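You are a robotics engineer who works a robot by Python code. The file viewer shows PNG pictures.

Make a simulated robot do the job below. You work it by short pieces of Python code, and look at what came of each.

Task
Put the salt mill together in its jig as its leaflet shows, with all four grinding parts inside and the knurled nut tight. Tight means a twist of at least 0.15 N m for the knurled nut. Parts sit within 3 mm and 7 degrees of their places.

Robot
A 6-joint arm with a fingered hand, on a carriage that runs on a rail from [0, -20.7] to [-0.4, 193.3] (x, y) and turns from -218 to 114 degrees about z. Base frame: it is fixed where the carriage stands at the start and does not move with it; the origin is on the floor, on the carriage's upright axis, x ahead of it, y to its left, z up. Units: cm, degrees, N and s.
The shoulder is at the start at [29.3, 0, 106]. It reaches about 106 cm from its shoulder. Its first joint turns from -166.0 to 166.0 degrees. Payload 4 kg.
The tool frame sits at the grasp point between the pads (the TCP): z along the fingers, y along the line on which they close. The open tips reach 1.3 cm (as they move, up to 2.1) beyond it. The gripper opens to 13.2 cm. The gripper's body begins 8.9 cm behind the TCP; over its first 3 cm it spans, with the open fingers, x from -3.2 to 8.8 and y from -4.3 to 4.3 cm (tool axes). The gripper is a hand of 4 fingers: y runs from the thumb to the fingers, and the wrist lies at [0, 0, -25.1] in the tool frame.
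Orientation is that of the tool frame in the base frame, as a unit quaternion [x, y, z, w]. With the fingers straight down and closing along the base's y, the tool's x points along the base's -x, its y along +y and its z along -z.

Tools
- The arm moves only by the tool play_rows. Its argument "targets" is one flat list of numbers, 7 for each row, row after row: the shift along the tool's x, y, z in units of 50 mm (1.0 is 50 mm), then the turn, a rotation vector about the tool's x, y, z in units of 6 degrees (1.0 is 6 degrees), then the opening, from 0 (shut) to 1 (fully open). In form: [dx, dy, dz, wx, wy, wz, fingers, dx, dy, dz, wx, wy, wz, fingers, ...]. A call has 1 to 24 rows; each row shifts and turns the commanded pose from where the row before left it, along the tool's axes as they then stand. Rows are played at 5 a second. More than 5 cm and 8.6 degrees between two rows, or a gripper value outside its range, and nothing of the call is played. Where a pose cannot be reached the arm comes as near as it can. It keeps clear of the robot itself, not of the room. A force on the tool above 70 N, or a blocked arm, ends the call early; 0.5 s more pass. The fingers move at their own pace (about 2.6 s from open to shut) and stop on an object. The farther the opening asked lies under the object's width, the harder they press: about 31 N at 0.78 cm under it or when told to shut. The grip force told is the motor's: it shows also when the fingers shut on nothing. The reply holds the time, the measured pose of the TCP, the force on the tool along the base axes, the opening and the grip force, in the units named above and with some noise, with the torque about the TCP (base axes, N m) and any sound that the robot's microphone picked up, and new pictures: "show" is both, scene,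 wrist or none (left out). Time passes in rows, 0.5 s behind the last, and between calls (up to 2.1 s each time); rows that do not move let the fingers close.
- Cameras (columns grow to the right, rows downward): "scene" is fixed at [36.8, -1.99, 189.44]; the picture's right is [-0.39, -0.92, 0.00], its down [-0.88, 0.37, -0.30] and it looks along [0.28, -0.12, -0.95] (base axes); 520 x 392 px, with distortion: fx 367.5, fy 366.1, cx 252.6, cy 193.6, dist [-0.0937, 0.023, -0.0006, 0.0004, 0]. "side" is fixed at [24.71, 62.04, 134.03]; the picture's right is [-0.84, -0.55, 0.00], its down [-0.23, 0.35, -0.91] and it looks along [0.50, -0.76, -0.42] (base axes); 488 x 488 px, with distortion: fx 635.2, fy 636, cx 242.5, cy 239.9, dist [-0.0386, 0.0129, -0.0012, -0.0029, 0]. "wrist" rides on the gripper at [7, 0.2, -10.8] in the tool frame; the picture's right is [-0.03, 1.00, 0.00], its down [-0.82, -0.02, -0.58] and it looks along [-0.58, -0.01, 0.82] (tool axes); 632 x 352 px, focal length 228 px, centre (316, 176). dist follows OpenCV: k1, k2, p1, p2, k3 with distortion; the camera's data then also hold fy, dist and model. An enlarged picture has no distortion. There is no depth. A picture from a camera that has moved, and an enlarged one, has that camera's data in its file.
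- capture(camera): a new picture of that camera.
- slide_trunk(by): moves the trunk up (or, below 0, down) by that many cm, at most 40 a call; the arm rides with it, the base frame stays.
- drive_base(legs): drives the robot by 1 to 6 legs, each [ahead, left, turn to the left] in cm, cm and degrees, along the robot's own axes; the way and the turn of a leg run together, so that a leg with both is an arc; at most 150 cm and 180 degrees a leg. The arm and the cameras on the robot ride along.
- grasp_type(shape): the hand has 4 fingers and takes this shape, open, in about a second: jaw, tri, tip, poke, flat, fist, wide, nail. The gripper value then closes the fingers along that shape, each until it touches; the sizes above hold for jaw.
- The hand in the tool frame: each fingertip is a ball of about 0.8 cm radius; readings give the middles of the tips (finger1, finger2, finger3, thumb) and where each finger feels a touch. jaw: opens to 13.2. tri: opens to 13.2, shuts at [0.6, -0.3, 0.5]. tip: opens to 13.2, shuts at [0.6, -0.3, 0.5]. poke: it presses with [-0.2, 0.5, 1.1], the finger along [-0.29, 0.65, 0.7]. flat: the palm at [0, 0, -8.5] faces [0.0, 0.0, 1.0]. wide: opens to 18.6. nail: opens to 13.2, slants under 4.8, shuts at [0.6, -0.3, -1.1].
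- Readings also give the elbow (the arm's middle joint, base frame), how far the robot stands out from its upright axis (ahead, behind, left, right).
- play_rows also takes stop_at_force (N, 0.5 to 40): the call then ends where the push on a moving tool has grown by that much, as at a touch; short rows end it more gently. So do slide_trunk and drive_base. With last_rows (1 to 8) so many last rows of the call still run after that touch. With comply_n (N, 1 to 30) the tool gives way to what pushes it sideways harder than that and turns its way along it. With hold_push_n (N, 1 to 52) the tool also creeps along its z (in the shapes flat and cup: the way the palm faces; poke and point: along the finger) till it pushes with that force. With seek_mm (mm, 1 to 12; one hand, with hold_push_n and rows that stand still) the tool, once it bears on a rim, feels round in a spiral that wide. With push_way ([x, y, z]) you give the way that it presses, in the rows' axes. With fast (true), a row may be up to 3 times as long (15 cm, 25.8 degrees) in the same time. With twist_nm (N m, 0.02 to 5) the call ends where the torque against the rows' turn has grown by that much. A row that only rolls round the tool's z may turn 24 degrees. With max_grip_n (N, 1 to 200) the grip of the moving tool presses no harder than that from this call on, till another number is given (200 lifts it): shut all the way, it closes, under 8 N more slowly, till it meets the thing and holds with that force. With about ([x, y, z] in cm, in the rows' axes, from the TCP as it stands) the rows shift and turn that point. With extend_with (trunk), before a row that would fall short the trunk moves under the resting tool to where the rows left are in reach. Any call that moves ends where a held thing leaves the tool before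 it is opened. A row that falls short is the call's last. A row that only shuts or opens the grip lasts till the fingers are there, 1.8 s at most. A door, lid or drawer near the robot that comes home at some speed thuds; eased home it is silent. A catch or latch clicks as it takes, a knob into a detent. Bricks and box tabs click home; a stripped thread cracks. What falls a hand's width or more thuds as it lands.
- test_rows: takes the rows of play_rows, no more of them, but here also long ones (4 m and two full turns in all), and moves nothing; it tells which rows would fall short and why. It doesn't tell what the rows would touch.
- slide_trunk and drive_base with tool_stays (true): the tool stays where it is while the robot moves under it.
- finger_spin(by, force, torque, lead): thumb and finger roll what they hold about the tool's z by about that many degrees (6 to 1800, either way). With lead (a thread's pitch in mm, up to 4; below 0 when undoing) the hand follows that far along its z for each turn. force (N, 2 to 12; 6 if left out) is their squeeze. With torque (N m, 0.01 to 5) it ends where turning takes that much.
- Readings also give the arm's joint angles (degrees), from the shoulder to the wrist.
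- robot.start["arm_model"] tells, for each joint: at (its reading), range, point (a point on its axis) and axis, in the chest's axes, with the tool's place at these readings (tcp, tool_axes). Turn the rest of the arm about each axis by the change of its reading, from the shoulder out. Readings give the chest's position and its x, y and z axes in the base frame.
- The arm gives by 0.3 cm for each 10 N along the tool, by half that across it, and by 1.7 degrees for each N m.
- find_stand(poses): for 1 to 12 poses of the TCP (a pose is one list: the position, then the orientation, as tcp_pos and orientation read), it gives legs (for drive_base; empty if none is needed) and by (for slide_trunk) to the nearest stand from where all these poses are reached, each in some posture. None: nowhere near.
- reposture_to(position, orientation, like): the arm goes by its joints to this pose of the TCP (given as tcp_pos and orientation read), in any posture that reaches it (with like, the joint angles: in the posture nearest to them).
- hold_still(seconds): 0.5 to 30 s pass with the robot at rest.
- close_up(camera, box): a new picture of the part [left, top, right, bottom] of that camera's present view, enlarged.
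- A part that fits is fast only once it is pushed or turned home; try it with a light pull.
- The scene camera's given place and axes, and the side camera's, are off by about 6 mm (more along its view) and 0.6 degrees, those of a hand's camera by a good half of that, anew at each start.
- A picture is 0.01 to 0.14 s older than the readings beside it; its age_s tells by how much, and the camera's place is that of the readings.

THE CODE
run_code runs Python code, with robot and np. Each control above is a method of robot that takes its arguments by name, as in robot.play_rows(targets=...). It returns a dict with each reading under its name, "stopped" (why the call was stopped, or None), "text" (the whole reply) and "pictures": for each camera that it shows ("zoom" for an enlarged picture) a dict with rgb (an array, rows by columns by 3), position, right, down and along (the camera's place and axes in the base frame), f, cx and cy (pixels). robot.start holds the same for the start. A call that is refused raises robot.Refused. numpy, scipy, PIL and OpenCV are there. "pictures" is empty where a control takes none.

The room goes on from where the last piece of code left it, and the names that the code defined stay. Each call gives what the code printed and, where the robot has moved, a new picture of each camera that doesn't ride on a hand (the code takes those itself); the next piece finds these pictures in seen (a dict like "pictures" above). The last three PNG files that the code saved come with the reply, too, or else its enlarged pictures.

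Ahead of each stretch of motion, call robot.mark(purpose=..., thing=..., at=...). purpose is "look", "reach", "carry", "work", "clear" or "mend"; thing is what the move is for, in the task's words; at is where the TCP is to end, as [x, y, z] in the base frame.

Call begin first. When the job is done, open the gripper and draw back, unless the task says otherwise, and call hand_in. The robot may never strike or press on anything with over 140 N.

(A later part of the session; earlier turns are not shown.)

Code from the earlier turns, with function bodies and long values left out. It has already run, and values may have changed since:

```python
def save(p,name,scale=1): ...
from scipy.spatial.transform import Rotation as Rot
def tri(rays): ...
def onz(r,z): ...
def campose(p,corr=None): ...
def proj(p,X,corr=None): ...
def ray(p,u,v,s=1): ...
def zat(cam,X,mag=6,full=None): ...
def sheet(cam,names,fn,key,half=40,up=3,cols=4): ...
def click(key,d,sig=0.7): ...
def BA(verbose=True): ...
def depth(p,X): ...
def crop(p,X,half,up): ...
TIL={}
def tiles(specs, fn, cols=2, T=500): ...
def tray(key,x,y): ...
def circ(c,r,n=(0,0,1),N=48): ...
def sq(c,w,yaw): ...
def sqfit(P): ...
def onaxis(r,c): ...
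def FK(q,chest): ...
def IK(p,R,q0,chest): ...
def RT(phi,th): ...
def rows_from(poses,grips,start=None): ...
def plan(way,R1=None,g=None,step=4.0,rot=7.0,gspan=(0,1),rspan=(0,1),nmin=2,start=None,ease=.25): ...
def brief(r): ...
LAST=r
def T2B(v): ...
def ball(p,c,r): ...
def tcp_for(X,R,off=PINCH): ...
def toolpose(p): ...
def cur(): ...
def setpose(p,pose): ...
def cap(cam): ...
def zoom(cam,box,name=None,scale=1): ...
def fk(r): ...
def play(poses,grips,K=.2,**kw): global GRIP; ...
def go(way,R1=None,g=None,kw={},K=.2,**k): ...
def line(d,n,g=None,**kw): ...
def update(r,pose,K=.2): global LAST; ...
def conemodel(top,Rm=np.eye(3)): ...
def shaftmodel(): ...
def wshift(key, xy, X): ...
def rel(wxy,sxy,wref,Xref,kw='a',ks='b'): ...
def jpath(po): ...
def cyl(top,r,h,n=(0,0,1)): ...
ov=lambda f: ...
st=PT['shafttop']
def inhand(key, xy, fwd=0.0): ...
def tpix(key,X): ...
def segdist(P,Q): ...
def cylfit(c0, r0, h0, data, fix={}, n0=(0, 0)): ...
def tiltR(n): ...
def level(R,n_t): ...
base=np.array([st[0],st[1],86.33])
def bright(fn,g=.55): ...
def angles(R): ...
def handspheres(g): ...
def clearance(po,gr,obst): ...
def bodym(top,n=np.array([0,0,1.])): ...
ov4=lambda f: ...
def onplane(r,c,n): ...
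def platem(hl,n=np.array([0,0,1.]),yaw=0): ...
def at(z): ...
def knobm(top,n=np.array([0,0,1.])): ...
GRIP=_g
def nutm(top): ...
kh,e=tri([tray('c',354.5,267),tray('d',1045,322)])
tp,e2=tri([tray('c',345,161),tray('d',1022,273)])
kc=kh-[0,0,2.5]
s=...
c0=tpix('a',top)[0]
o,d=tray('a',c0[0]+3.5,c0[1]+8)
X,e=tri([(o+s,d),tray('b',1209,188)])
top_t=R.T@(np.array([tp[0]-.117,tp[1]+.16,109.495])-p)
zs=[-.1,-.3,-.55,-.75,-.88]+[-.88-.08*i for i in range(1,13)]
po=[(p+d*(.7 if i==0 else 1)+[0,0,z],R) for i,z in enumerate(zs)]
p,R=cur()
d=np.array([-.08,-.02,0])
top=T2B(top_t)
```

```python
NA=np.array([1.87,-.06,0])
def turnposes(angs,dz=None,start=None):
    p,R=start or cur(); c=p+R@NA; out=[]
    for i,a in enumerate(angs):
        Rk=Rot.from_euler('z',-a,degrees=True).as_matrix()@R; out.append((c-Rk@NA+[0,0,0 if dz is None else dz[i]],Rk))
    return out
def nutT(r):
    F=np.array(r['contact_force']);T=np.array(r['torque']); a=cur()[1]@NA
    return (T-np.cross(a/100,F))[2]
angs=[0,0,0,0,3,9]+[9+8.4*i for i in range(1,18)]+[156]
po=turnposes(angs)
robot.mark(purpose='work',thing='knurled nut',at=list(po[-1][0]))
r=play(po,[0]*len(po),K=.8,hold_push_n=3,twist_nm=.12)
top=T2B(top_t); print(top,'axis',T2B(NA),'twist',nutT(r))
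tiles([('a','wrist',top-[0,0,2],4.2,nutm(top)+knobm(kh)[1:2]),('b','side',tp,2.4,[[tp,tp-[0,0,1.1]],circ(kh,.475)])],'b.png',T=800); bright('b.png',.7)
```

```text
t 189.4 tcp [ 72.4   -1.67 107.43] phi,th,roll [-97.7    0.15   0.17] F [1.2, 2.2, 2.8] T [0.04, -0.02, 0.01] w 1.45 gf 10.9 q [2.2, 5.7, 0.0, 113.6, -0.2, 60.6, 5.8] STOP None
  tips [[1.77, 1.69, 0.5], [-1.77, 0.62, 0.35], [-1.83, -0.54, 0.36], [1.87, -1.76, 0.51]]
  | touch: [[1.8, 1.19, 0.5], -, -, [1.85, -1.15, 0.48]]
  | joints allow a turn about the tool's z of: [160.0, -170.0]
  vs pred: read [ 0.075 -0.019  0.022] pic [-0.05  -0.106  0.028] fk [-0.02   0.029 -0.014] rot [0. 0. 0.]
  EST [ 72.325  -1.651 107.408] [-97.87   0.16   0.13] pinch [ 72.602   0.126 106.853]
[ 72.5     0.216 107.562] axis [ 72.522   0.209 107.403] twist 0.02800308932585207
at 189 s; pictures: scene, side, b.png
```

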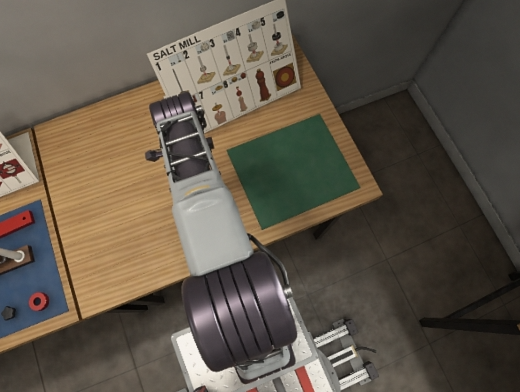

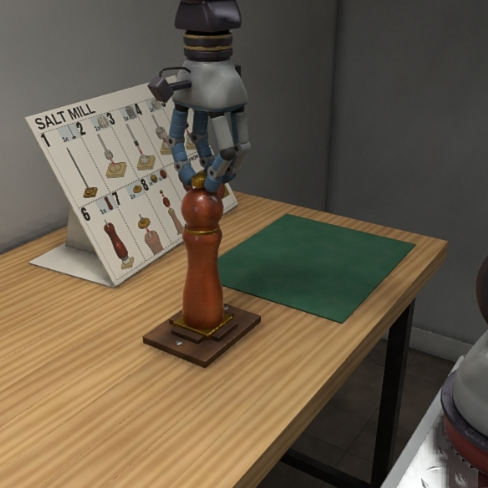

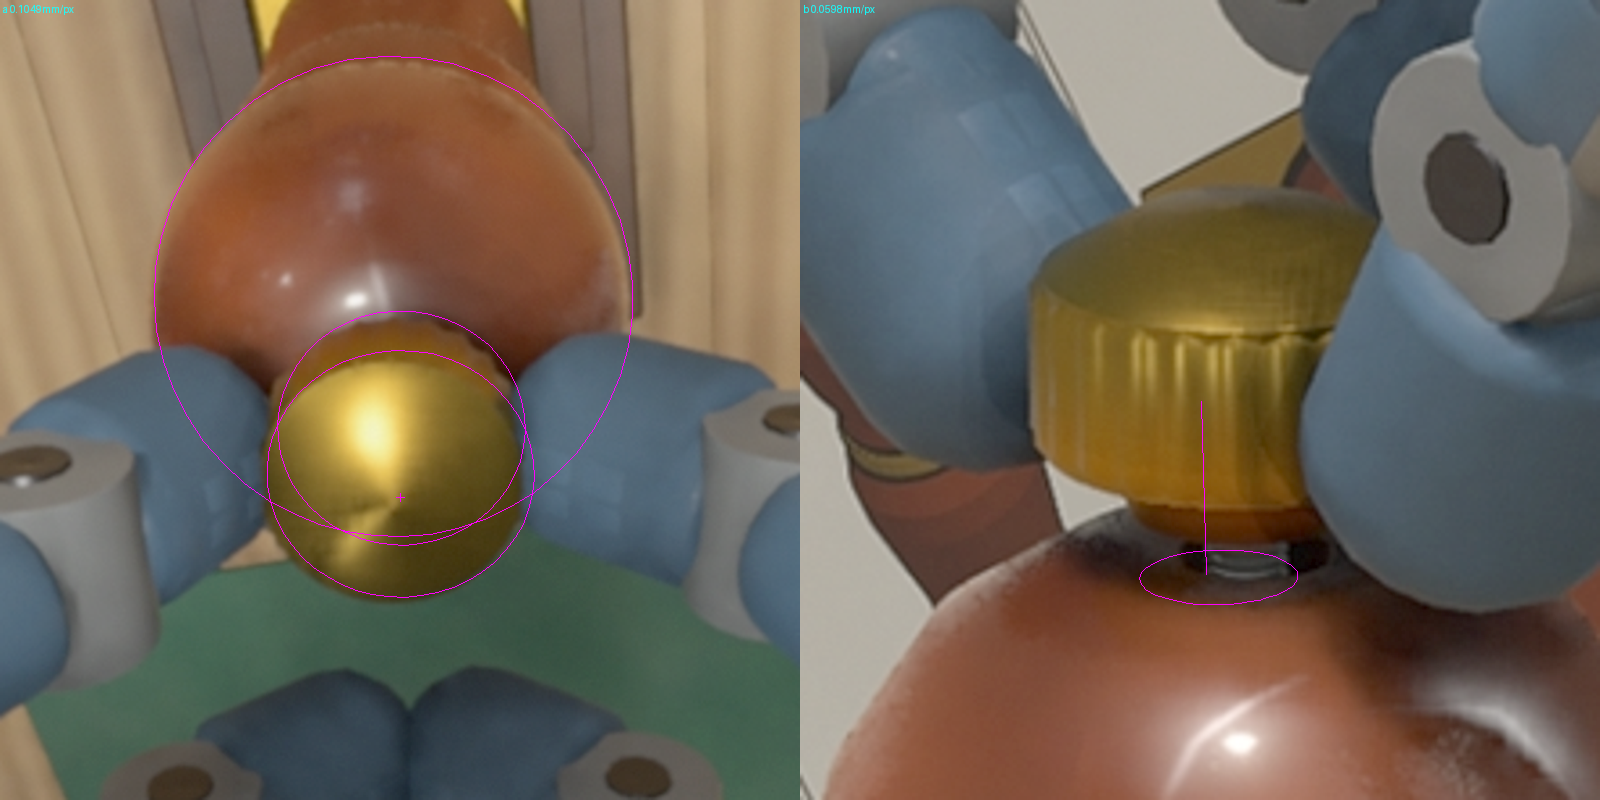

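```python
NA=np.array([1.78,-.06,0])
angs=[0,0,3,9]+[9+8.4*i for i in range(1,17)]+[149,152]
po=turnposes(angs); sh=np.array([.04,.25,0]); po=[(a+sh*min(1,(i+1)/3),b) for i,(a,b) in enumerate(po)]
robot.mark(purpose='work',thing='knurled nut',at=list(po[-1][0]))
r=play(po,[0]*len(po),K=.8,hold_push_n=2.5,twist_nm=.14)
top=T2B(top_t); print(top,'axis',T2B(NA),'twist',nutT(r))
def nutlook(fn='b.png'):
    tiles([('a','wrist',tp-[0,0,1.5],4.2,knobm(kh)[1:2]),('b','side',tp,2.4,[[tp,tp-[0,0,1.1]],circ(kh,.475)]),('e','side',base+[0,0,1],5.5),('f','side',kh-[0,0,3],4.5,knobm(kh))],fn,T=600); bright(fn,.7)
nutlook()
```

```text
t 194.2 tcp [ 71.99   2.07 107.34] phi,th,roll [110.11  -0.38   0.15] F [0.2, 1.1, 1.0] T [0.03, -0.06, 0.0] w 1.44 gf 10.4 q [-2.9, 5.3, 0.0, 114.2, -0.4, 60.6, 163.0] STOP None
  tips [[1.77, 1.69, 0.5], [-1.77, 0.62, 0.35], [-1.83, -0.54, 0.36], [1.77, -1.72, 0.49]]
  | touch: [[1.81, 1.13, 0.57], -, -, [1.81, -1.27, 0.48]]
  | joints allow a turn about the tool's z of: [10.0, -330.0]
  vs pred: read [0.086 0.005 0.014] pic [-0.016 -0.113  0.006] fk [-0.031  0.02  -0.007] rot [0. 0. 0.]
  EST [ 71.904   2.065 107.326] [110.07  -0.31   0.19] pinch [ 72.493   0.36  106.786]
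[ 72.625   0.334 107.495] axis [ 72.571   0.413 107.336] twist -0.010641178124021456
at 194 s; pictures: scene, side, b.png
```

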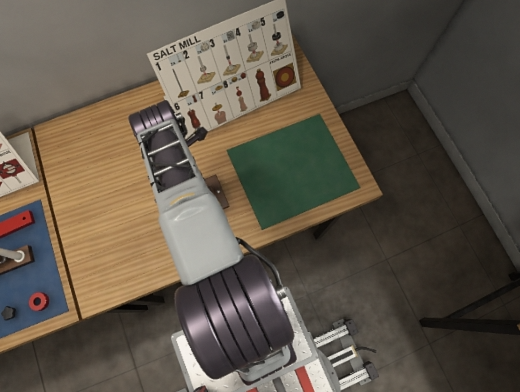

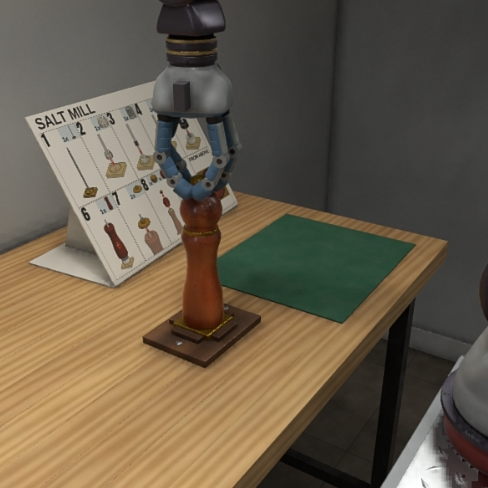

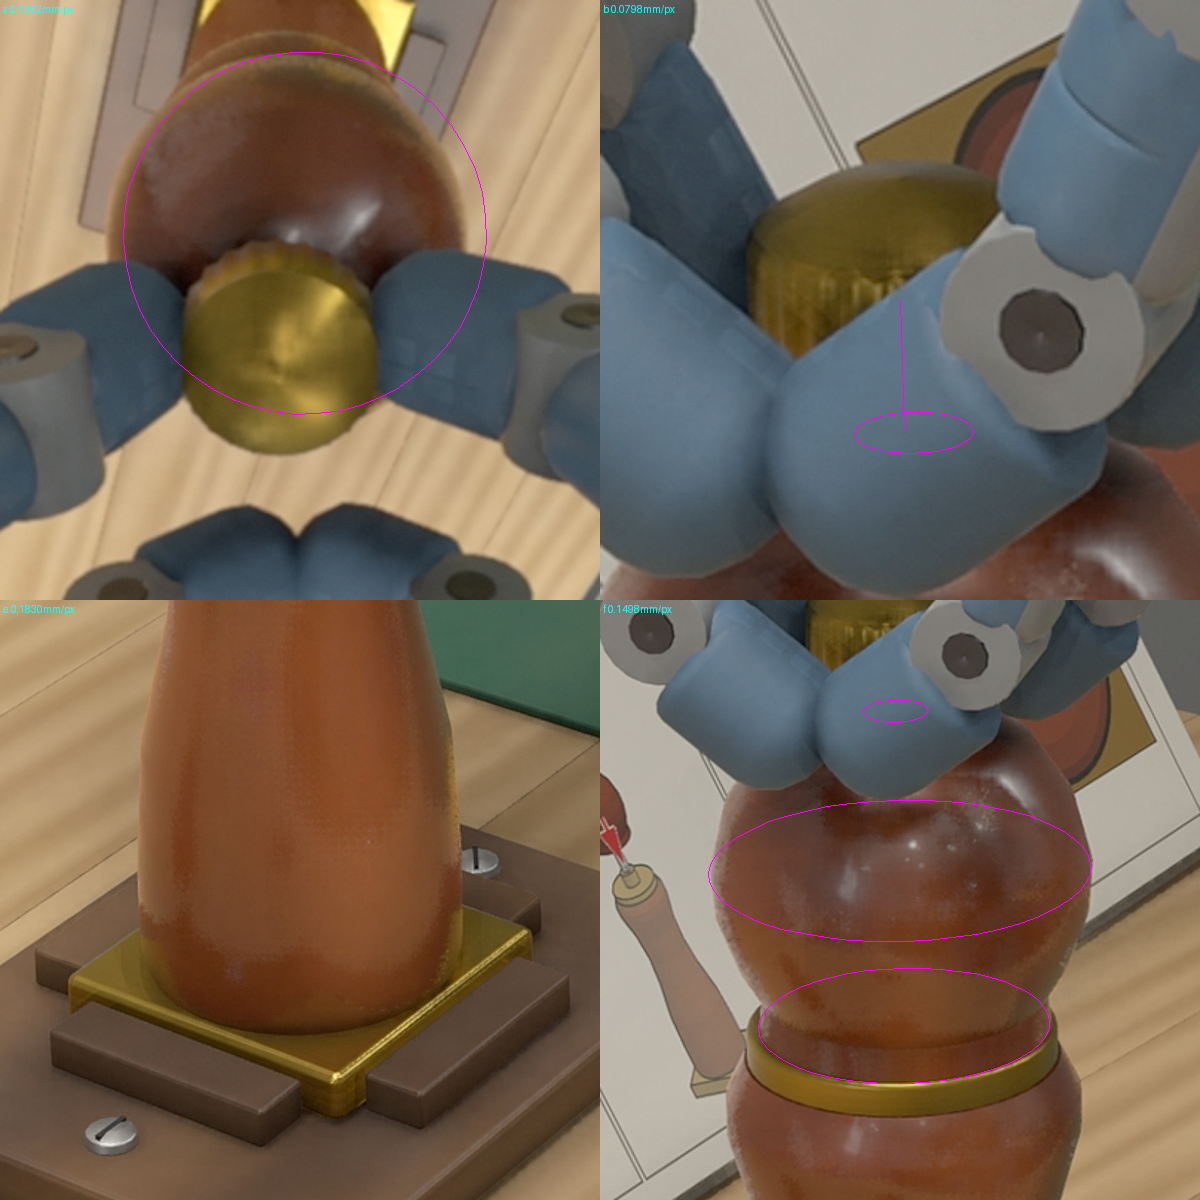

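```python
AX=np.array([72.51,.33])
def rewind(phi_end,z,step=21):
    p,R=cur(); q7=LAST['joint angles'][6]; phi0=angles(R)[0]
    tot=(phi_end-phi0)%360
    if tot<q7+170-360+20: tot+=0
    N=int(np.ceil(tot/step))+3; tt=(np.arange(N)+.5)/N; v=np.minimum(1,np.minimum(tt,1-tt)/.15+.1); s=np.cumsum(v)/v.sum()
    c0=p+R@NA; c1=np.r_[AX,z]; out=[]
    for k in s:
        Rk=RT(phi0+tot*k,0); out.append((c0+(c1-c0)*k-Rk@NA,Rk))
    print('rewind',tot,N,np.diff(s).max()*tot); return out
p,R=cur()
robot.mark(purpose='work',thing='knurled nut',at=list(p))
r=play([(p+[0,0,.05],R)],[.27],K=.3)
po=rewind(72,107.35)
t=robot.test_rows(targets=rows_from(po,[GRIP]*len(po)))['text']; print(t); assert t.startswith('every')
r=play(po,[GRIP]*len(po),K=.8,fast=True)
nutlook()
tiles([('a','wrist',tp+[0,0,0],2.6,nutm(np.r_[AX,107.5])),('b','side',tp,2.0,[[tp,tp-[0,0,1.1]],circ(kh,.475)]+nutm(np.r_[AX,107.5]))],'a.png',T=800); bright('a.png',.7)
```

```text
t 195.8 tcp [ 71.89   1.92 107.31] phi,th,roll [110.11  -0.23   0.12] F [-0.2, -0.7, -0.6] T [-0.01, -0.03, 0.01] w 3.61 gf 0.0 q [-2.9, 5.4, 0.0, 114.3, -0.3, 60.5, 163.0] STOP None
  tips [[1.79, 2.55, 0.52], [-1.81, 2.47, 0.5], [-1.76, -2.5, 0.46], [1.86, -2.58, 0.56]]
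  | joints allow a turn about the tool's z of: [10.0, -330.0]
  vs pred: read [-0.014 -0.145 -0.066] pic [-0.061 -0.08  -0.175] fk [-0.067  0.057 -0.182] rot [ 0.09  0.07 -0.01]
  EST [ 71.888   2.062 107.33 ] [110.06  -0.28   0.2 ] pinch [ 72.477   0.357 106.789]
rewind 321.94 19 19.211243718592982
every row is in reach
fingertips at the last pose, as now bent (base frame): [[70.0, 1.0, 106.8], [71.2, 4.4, 106.8], [76.0, 2.9, 106.8], [74.9, -0.6, 106.8]]
t 200.0 tcp [ 72.99   1.99 107.22] phi,th,roll [71.93  0.09 -0.07] F [0.6, -0.7, -0.4] T [0.0, 0.02, -0.01] w 3.65 gf 0.0 q [-2.6, 6.7, 0.0, 112.6, 0.1, 60.7, -159.5] STOP None
  tips [[1.79, 2.55, 0.52], [-1.73, 2.62, 0.49], [-1.76, -2.5, 0.46], [1.86, -2.58, 0.56]]
  | joints allow a turn about the tool's z of: [330.0, -10.0]
  vs pred: read [-0.013 -0.051 -0.13 ] pic [-0.147 -0.043 -0.162] fk [-0.03   0.062 -0.106] rot [ 0.08 -0.02 -0.01]
  EST [ 72.971   2.058 107.255] [71.99  0.07  0.01] pinch [ 72.386   0.356 106.703]
at 200 s; pictures: scene, side, b.png, a.png
```

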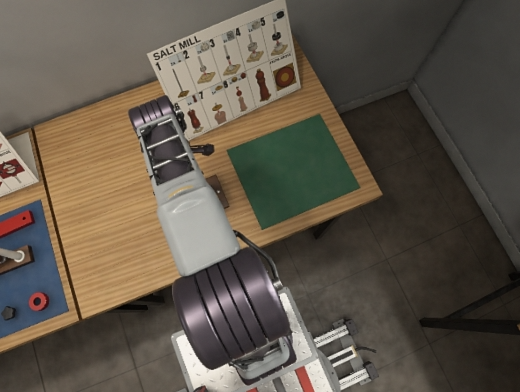

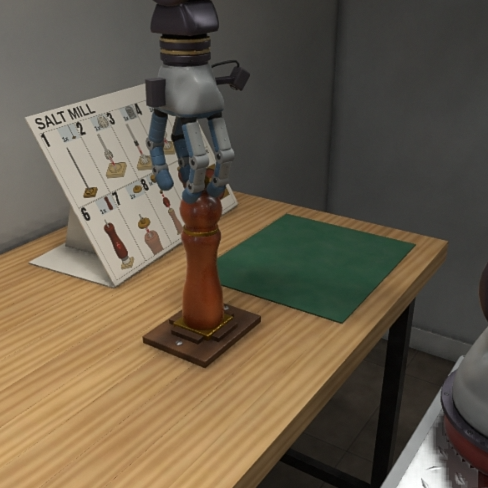

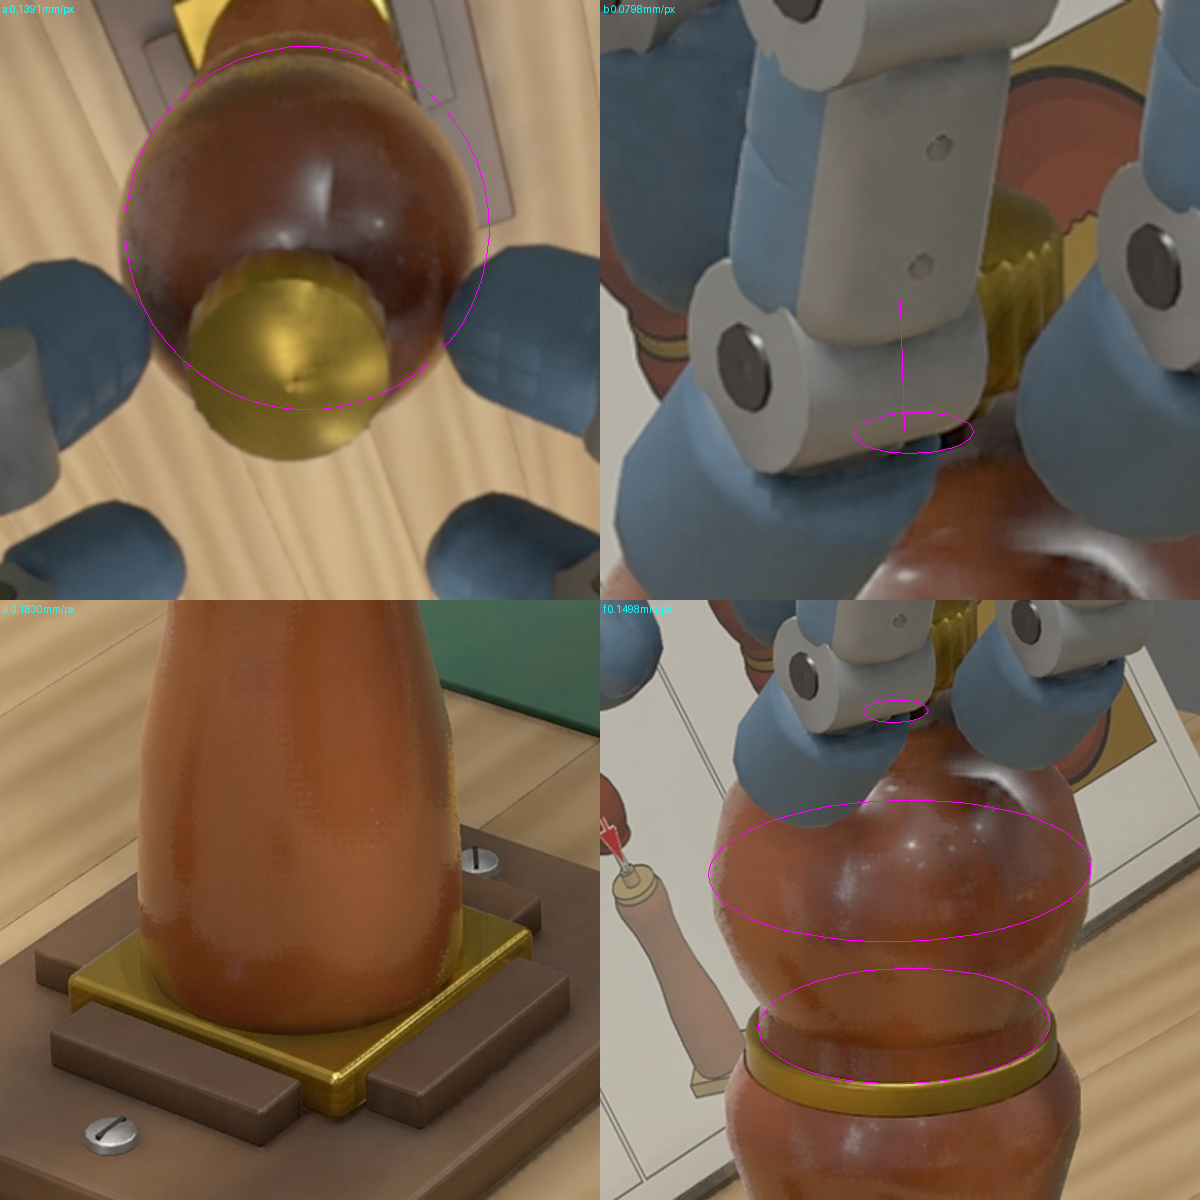

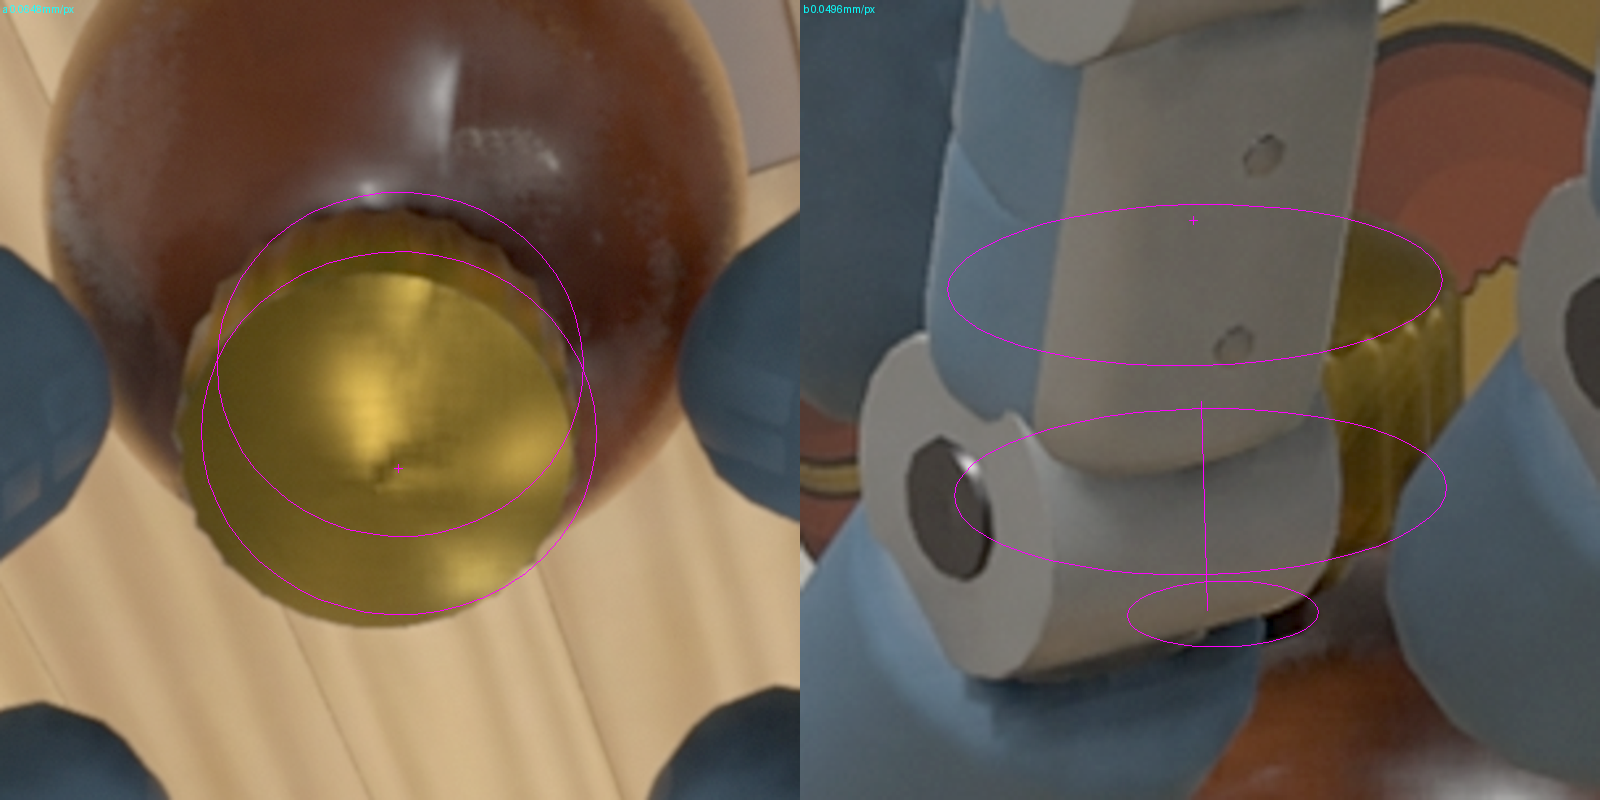

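```python
def stroke(tot,step,feed,**kw):
    N=int(np.ceil(tot/step))+3; tt=(np.arange(N)+.5)/N; v=np.minimum(1,np.minimum(tt,1-tt)/.12+.1); s=np.cumsum(v)/v.sum()
    po=turnposes(tot*s,dz=-feed*tot*s/360); print('stroke',N,np.diff(s).max()*tot)
    return play(po,[0]*N,K=.8,**kw)
p,R=cur(); p1=p+R@np.array([-.04,-.11,-.05])
robot.mark(purpose='work',thing='knurled nut',at=list(p1))
r=play([(p1,R)]*5,[.24]+[0]*4,K=.6,max_grip_n=11)
print('axis',T2B(NA))
assert r['grasp_force']>7
r=stroke(322,16,.09,fast=True,twist_nm=.12)
print('axis',T2B(NA),'twist',nutT(r))
nutlook()
```

```text
t 202.0 tcp [ 73.11   2.02 107.29] phi,th,roll [71.77  0.16  0.03] F [2.0, 0.0, 0.1] T [0.04, -0.02, 0.04] w 1.19 gf 10.4 q [-2.5, 6.8, 0.0, 112.4, 0.1, 60.9, -159.4] STOP None
  tips [[1.83, 1.82, 0.46], [-1.74, 0.49, 0.41], [-1.74, -0.61, 0.44], [1.74, -1.7, 0.49]]
  | mean force: [0.21, -0.01, 0.17]
  | touch: [[1.84, 1.19, 0.52], -, -, [1.91, -1.24, 0.5]]
  | joints allow a turn about the tool's z of: [330.0, -10.0]
  vs pred: read [ 0.022 -0.042 -0.015] pic [-0.083 -0.168  0.074] fk [-0.047 -0.032 -0.026] rot [ 0.03  0.07 -0.19]
  EST [ 73.067   2.031 107.299] [71.88  0.07  0.05] pinch [ 72.479   0.331 106.747]
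axis [ 72.571   0.321 107.297]
stroke 24 14.821634062140404
t 207.1 tcp [ 72.02   1.87 107.4 ] phi,th,roll [110.04   0.48  -0.08] F [1.3, 1.1, 0.8] T [0.06, -0.07, 0.04] w 1.09 gf 10.8 q [-2.4, 5.4, 0.0, 114.1, 0.4, 60.6, 162.0] STOP None
  tips [[1.82, 1.72, 0.5], [-1.74, 0.49, 0.41], [-1.74, -0.61, 0.44], [1.85, -1.77, 0.55]]
  | touch: [[1.83, 1.17, 0.52], -, -, [1.81, -1.24, 0.65]]
  | joints allow a turn about the tool's z of: [10.0, -330.0]
  vs pred: read [ 0.111 -0.104  0.182] pic [ 0.089 -0.153  0.047] fk [0.04  0.048 0.087] rot [0.33 0.03 0.24]
  EST [ 71.96    1.962 107.303] [110.07   0.33  -0.01] pinch [ 72.549   0.264 106.743]
axis [ 72.627   0.311 107.293] twist 0.011194029447137075
at 207 s; pictures: scene, side, b.png
```

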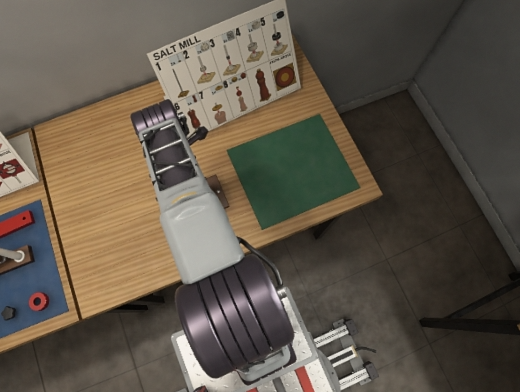

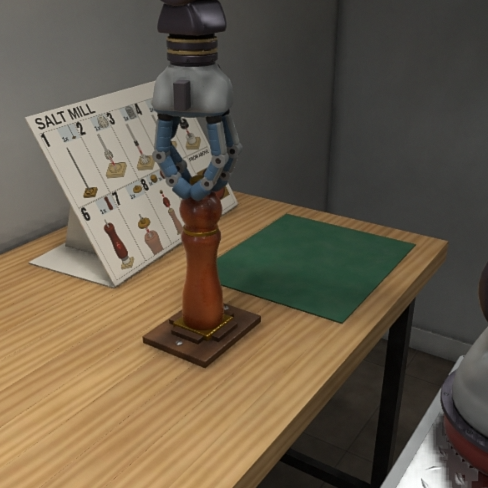

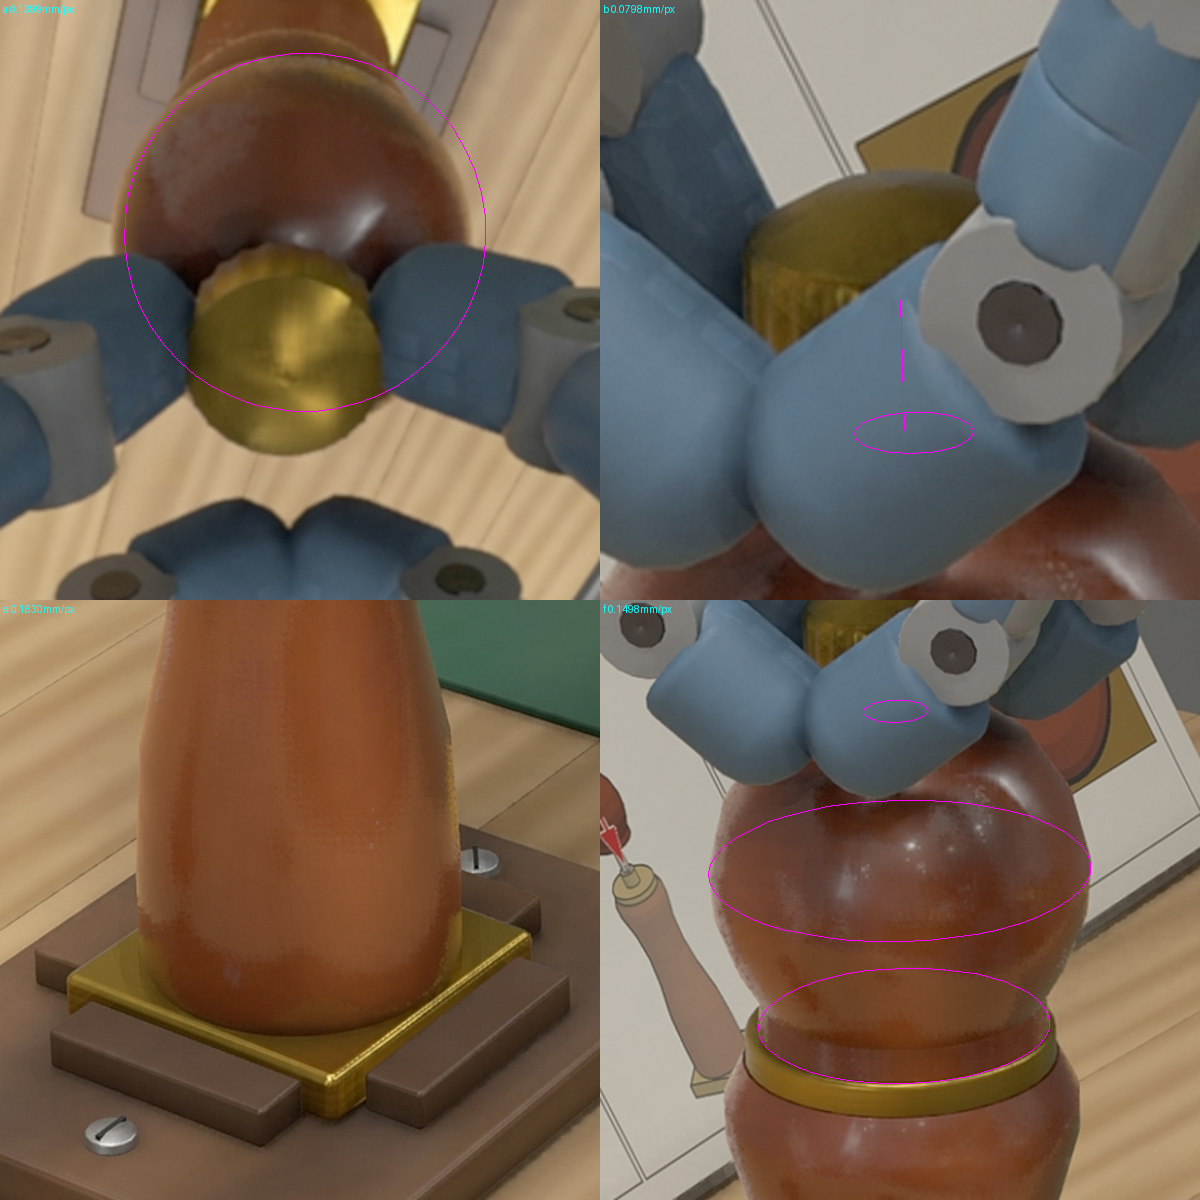

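```python
AX=np.array([72.58,.31])
p,R=cur()
robot.mark(purpose='work',thing='knurled nut',at=list(p))
r=play([(p+[0,0,.02],R)],[.26],K=.3)
po=rewind(72,107.24)
r=play(po,[GRIP]*len(po),K=.8,fast=True)
print('axis',T2B(NA))
tiles([('a','wrist',tp+[0,0,0],2.6,nutm(np.r_[AX,107.4])),('b','side',tp,2.0,[[tp,tp-[0,0,1.1]],circ(kh,.475)]+nutm(np.r_[AX,107.4]))],'a.png',T=800); bright('a.png',.7)
```

```text
t 208.8 tcp [ 72.02   1.86 107.4 ] phi,th,roll [110.2    0.25   0.04] F [0.3, -0.1, -0.1] T [0.02, 0.03, 0.01] w 3.42 gf 0.1 q [-2.4, 5.4, 0.0, 114.0, 0.3, 60.7, 162.1] STOP None
  tips [[1.83, 2.59, 0.52], [-1.74, 2.55, 0.44], [-1.79, -2.53, 0.59], [1.8, -2.46, 0.48]]
  | joints allow a turn about the tool's z of: [10.0, -330.0]
  vs pred: read [ 0.06  -0.102  0.077] pic [-0.115  0.013 -0.049] fk [0.007 0.023 0.053] rot [-0.06  0.01  0.09]
  EST [ 71.962   1.959 107.337] [110.1    0.31  -0.01] pinch [ 72.551   0.262 106.777]
rewind 321.9 19 19.208856783919614
t 213.2 tcp [ 73.21   1.8  107.21] phi,th,roll [71.77 -0.12  0.23] F [-0.2, -0.6, 0.6] T [-0.04, -0.01, 0.01] w 3.39 gf 0.1 q [-2.5, 7.0, 0.0, 112.3, -0.1, 60.9, -159.4] STOP None
  tips [[1.82, 2.55, 0.54], [-1.74, 2.55, 0.44], [-1.79, -2.53, 0.59], [1.8, -2.46, 0.48]]
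  | joints allow a turn about the tool's z of: [330.0, -10.0]
  vs pred: read [ 0.137 -0.221 -0.03 ] pic [ 0.002 -0.136 -0.073] fk [ 0.037 -0.065 -0.043] rot [-0.09  0.21 -0.12]
  EST [ 73.119   1.931 107.205] [71.91 -0.12  0.13] pinch [ 72.53    0.229 106.659]
axis [ 72.623   0.221 107.209]
at 213 s; pictures: scene, side, a.png
```

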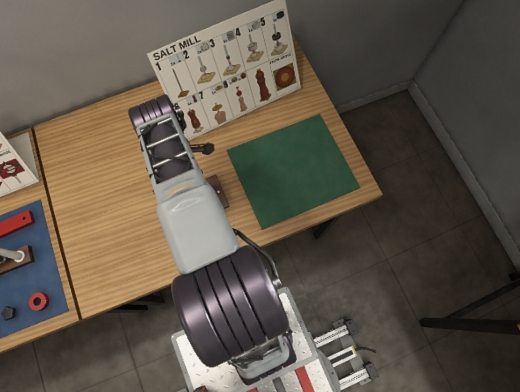

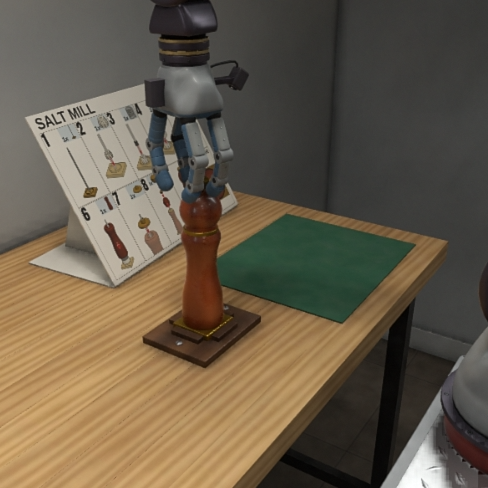

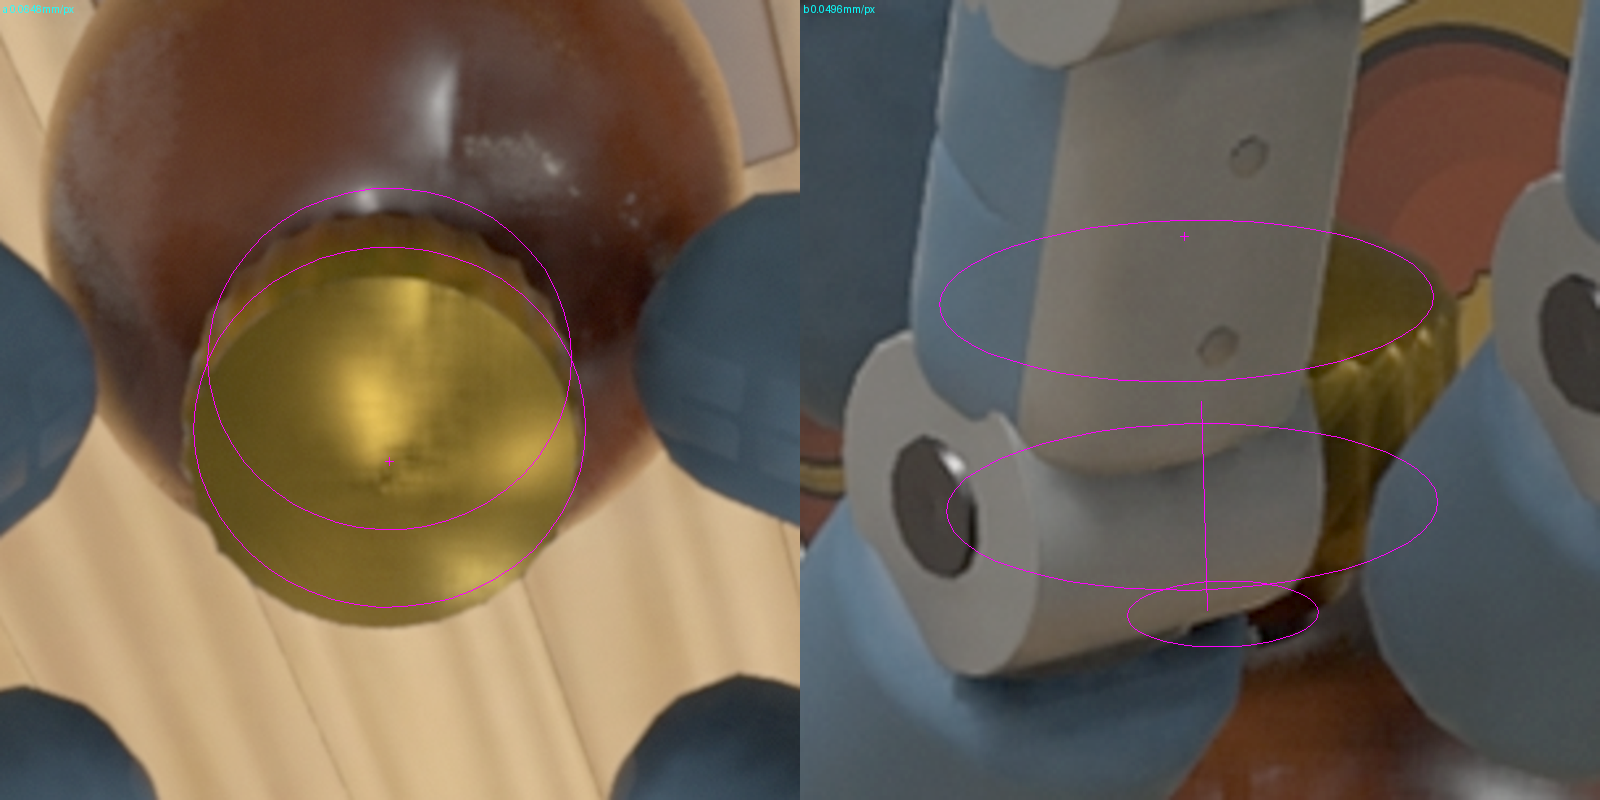

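```python
p,R=cur(); p1=p+R@np.array([-.10,.08,0])
robot.mark(purpose='work',thing='knurled nut',at=list(p1))
r=play([(p1,R)]*5,[.23]+[0]*4,K=.6,max_grip_n=11)
print('axis',T2B(NA))
assert r['grasp_force']>7
r=stroke(322,16,.09,fast=True,twist_nm=.12)
print('axis',T2B(NA),'twist',nutT(r))
nutlook()
```

```text
t 215.1 tcp [ 73.17   1.99 107.19] phi,th,roll [71.77 -0.12  0.23] F [1.2, 0.1, -0.5] T [0.01, -0.01, -0.02] w 1.33 gf 10.7 q [-2.7, 7.0, 0.0, 112.3, -0.1, 60.9, -159.1] STOP None
  tips [[1.88, 1.85, 0.52], [-1.71, 0.71, 0.55], [-1.85, -0.6, 0.46], [1.77, -1.85, 0.55]]
  | mean force: [0.24, 0.0, 0.17]
  | touch: [[1.79, 1.2, 0.46], -, -, [1.93, -1.16, 0.46]]
  | joints allow a turn about the tool's z of: [330.0, -10.0]
  vs pred: read [ 0.096 -0.061 -0.015] pic [-0.062 -0.113 -0.013] fk [ 0.029  0.058 -0.008] rot [-0.02  0.05 -0.1 ]
  EST [ 73.094   2.055 107.199] [71.85 -0.14  0.16] pinch [ 72.503   0.354 106.653]
axis [ 72.597   0.345 107.203]
stroke 24 14.821634062140404
t 220.8 tcp [ 71.85   1.95 107.14] phi,th,roll [110.2   -0.1    0.35] F [1.9, -0.1, 1.1] T [0.0, 0.0, 0.06] w 1.31 gf 11.2 q [-2.7, 5.5, 0.0, 114.3, -0.1, 60.4, 162.6] STOP None
  tips [[1.77, 1.77, 0.48], [-1.79, 0.59, 0.41], [-1.88, -0.46, 0.38], [1.77, -1.84, 0.47]]
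  | touch: [[1.79, 1.22, 0.49], -, -, [1.9, -1.2, 0.51]]
  | joints allow a turn about the tool's z of: [10.0, -330.0]
  vs pred: read [-0.086 -0.049  0.022] pic [-0.023  0.011 -0.002] fk [-0.039  0.053 -0.009] rot [0.05 0.12 0.31]
  EST [ 71.897   2.017 107.118] [110.09  -0.07   0.24] pinch [ 72.485   0.315 106.571]
axis [ 72.565   0.366 107.12 ] twist 0.029297990450898856
at 221 s; pictures: scene, side, b.png
```

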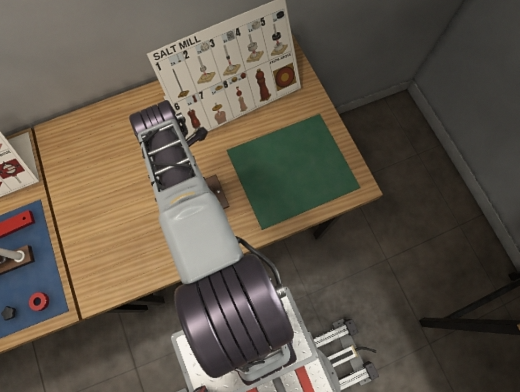

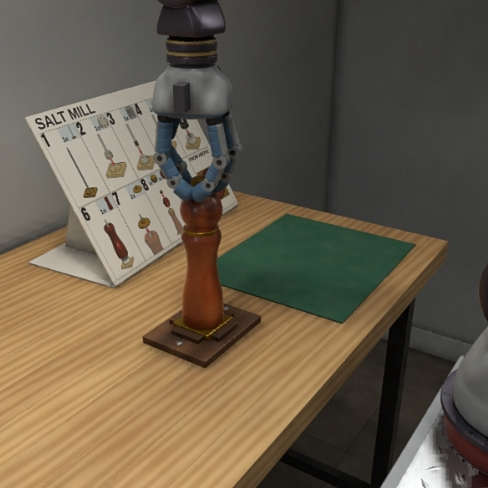

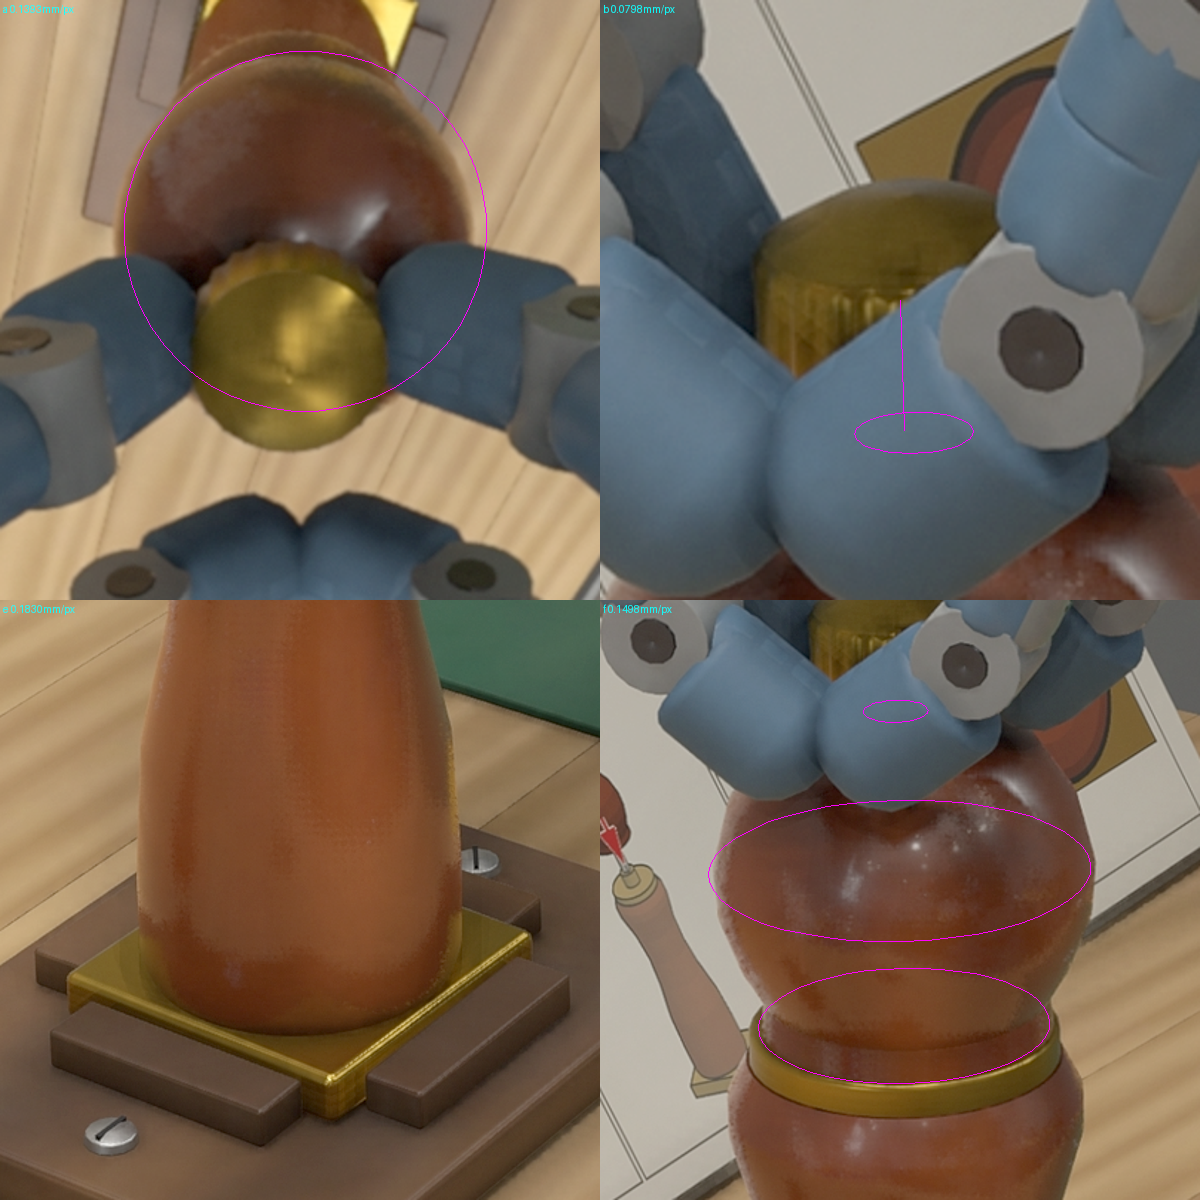

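```python
AX=np.array([72.56,.38])
p,R=cur()
robot.mark(purpose='work',thing='knurled nut',at=list(p))
r=play([(p+[0,0,.02],R)],[.26],K=.3)
po=rewind(72,107.16)
r=play(po,[GRIP]*len(po),K=.8,fast=True)
print('axis',T2B(NA))
tiles([('a','wrist',tp+[0,0,0],2.6,nutm(np.r_[AX,107.32])),('b','side',tp,2.0,[[tp,tp-[0,0,1.1]],circ(kh,.475)]+nutm(np.r_[AX,107.32]))],'a.png',T=800); bright('a.png',.7)
```

```text
t 223.0 tcp [ 71.94   2.11 107.31] phi,th,roll [110.2   -0.17   0.44] F [0.0, 0.2, -0.2] T [-0.01, 0.02, -0.04] w 3.51 gf 0.1 q [-2.8, 5.4, 0.0, 114.2, -0.2, 60.6, 162.7] STOP None
  tips [[1.82, 2.54, 0.56], [-1.81, 2.53, 0.49], [-1.83, -2.51, 0.45], [1.77, -2.5, 0.55]]
  | joints allow a turn about the tool's z of: [10.0, -330.0]
  vs pred: read [0.043 0.093 0.172] pic [-0.112 -0.095 -0.121] fk [-0.022  0.07   0.106] rot [-0.08  0.03  0.11]
  EST [ 71.892   2.034 107.167] [110.13  -0.09   0.25] pinch [ 72.481   0.332 106.619]
rewind 321.87 19 19.20706658291459
t 227.2 tcp [ 73.13   2.05 107.15] phi,th,roll [71.93  0.19 -0.13] F [0.5, 0.8, -0.4] T [0.02, -0.01, -0.06] w 3.51 gf 0.1 q [-2.6, 6.6, 0.0, 112.8, 0.2, 60.4, -159.3] STOP None
  tips [[1.82, 2.54, 0.56], [-1.81, 2.53, 0.49], [-1.83, -2.51, 0.45], [1.77, -2.5, 0.55]]
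  | joints allow a turn about the tool's z of: [330.0, -10.0]
  vs pred: read [ 0.077 -0.041 -0.01 ] pic [-0.077  0.038 -0.024] fk [-0.083  0.05   0.029] rot [ 0.16 -0.21 -0.18]
  EST [ 73.019   2.112 107.17 ] [71.86  0.17 -0.12] pinch [ 72.432   0.412 106.615]
axis [ 72.522   0.402 107.165]
at 227 s; pictures: scene, side, a.png
```

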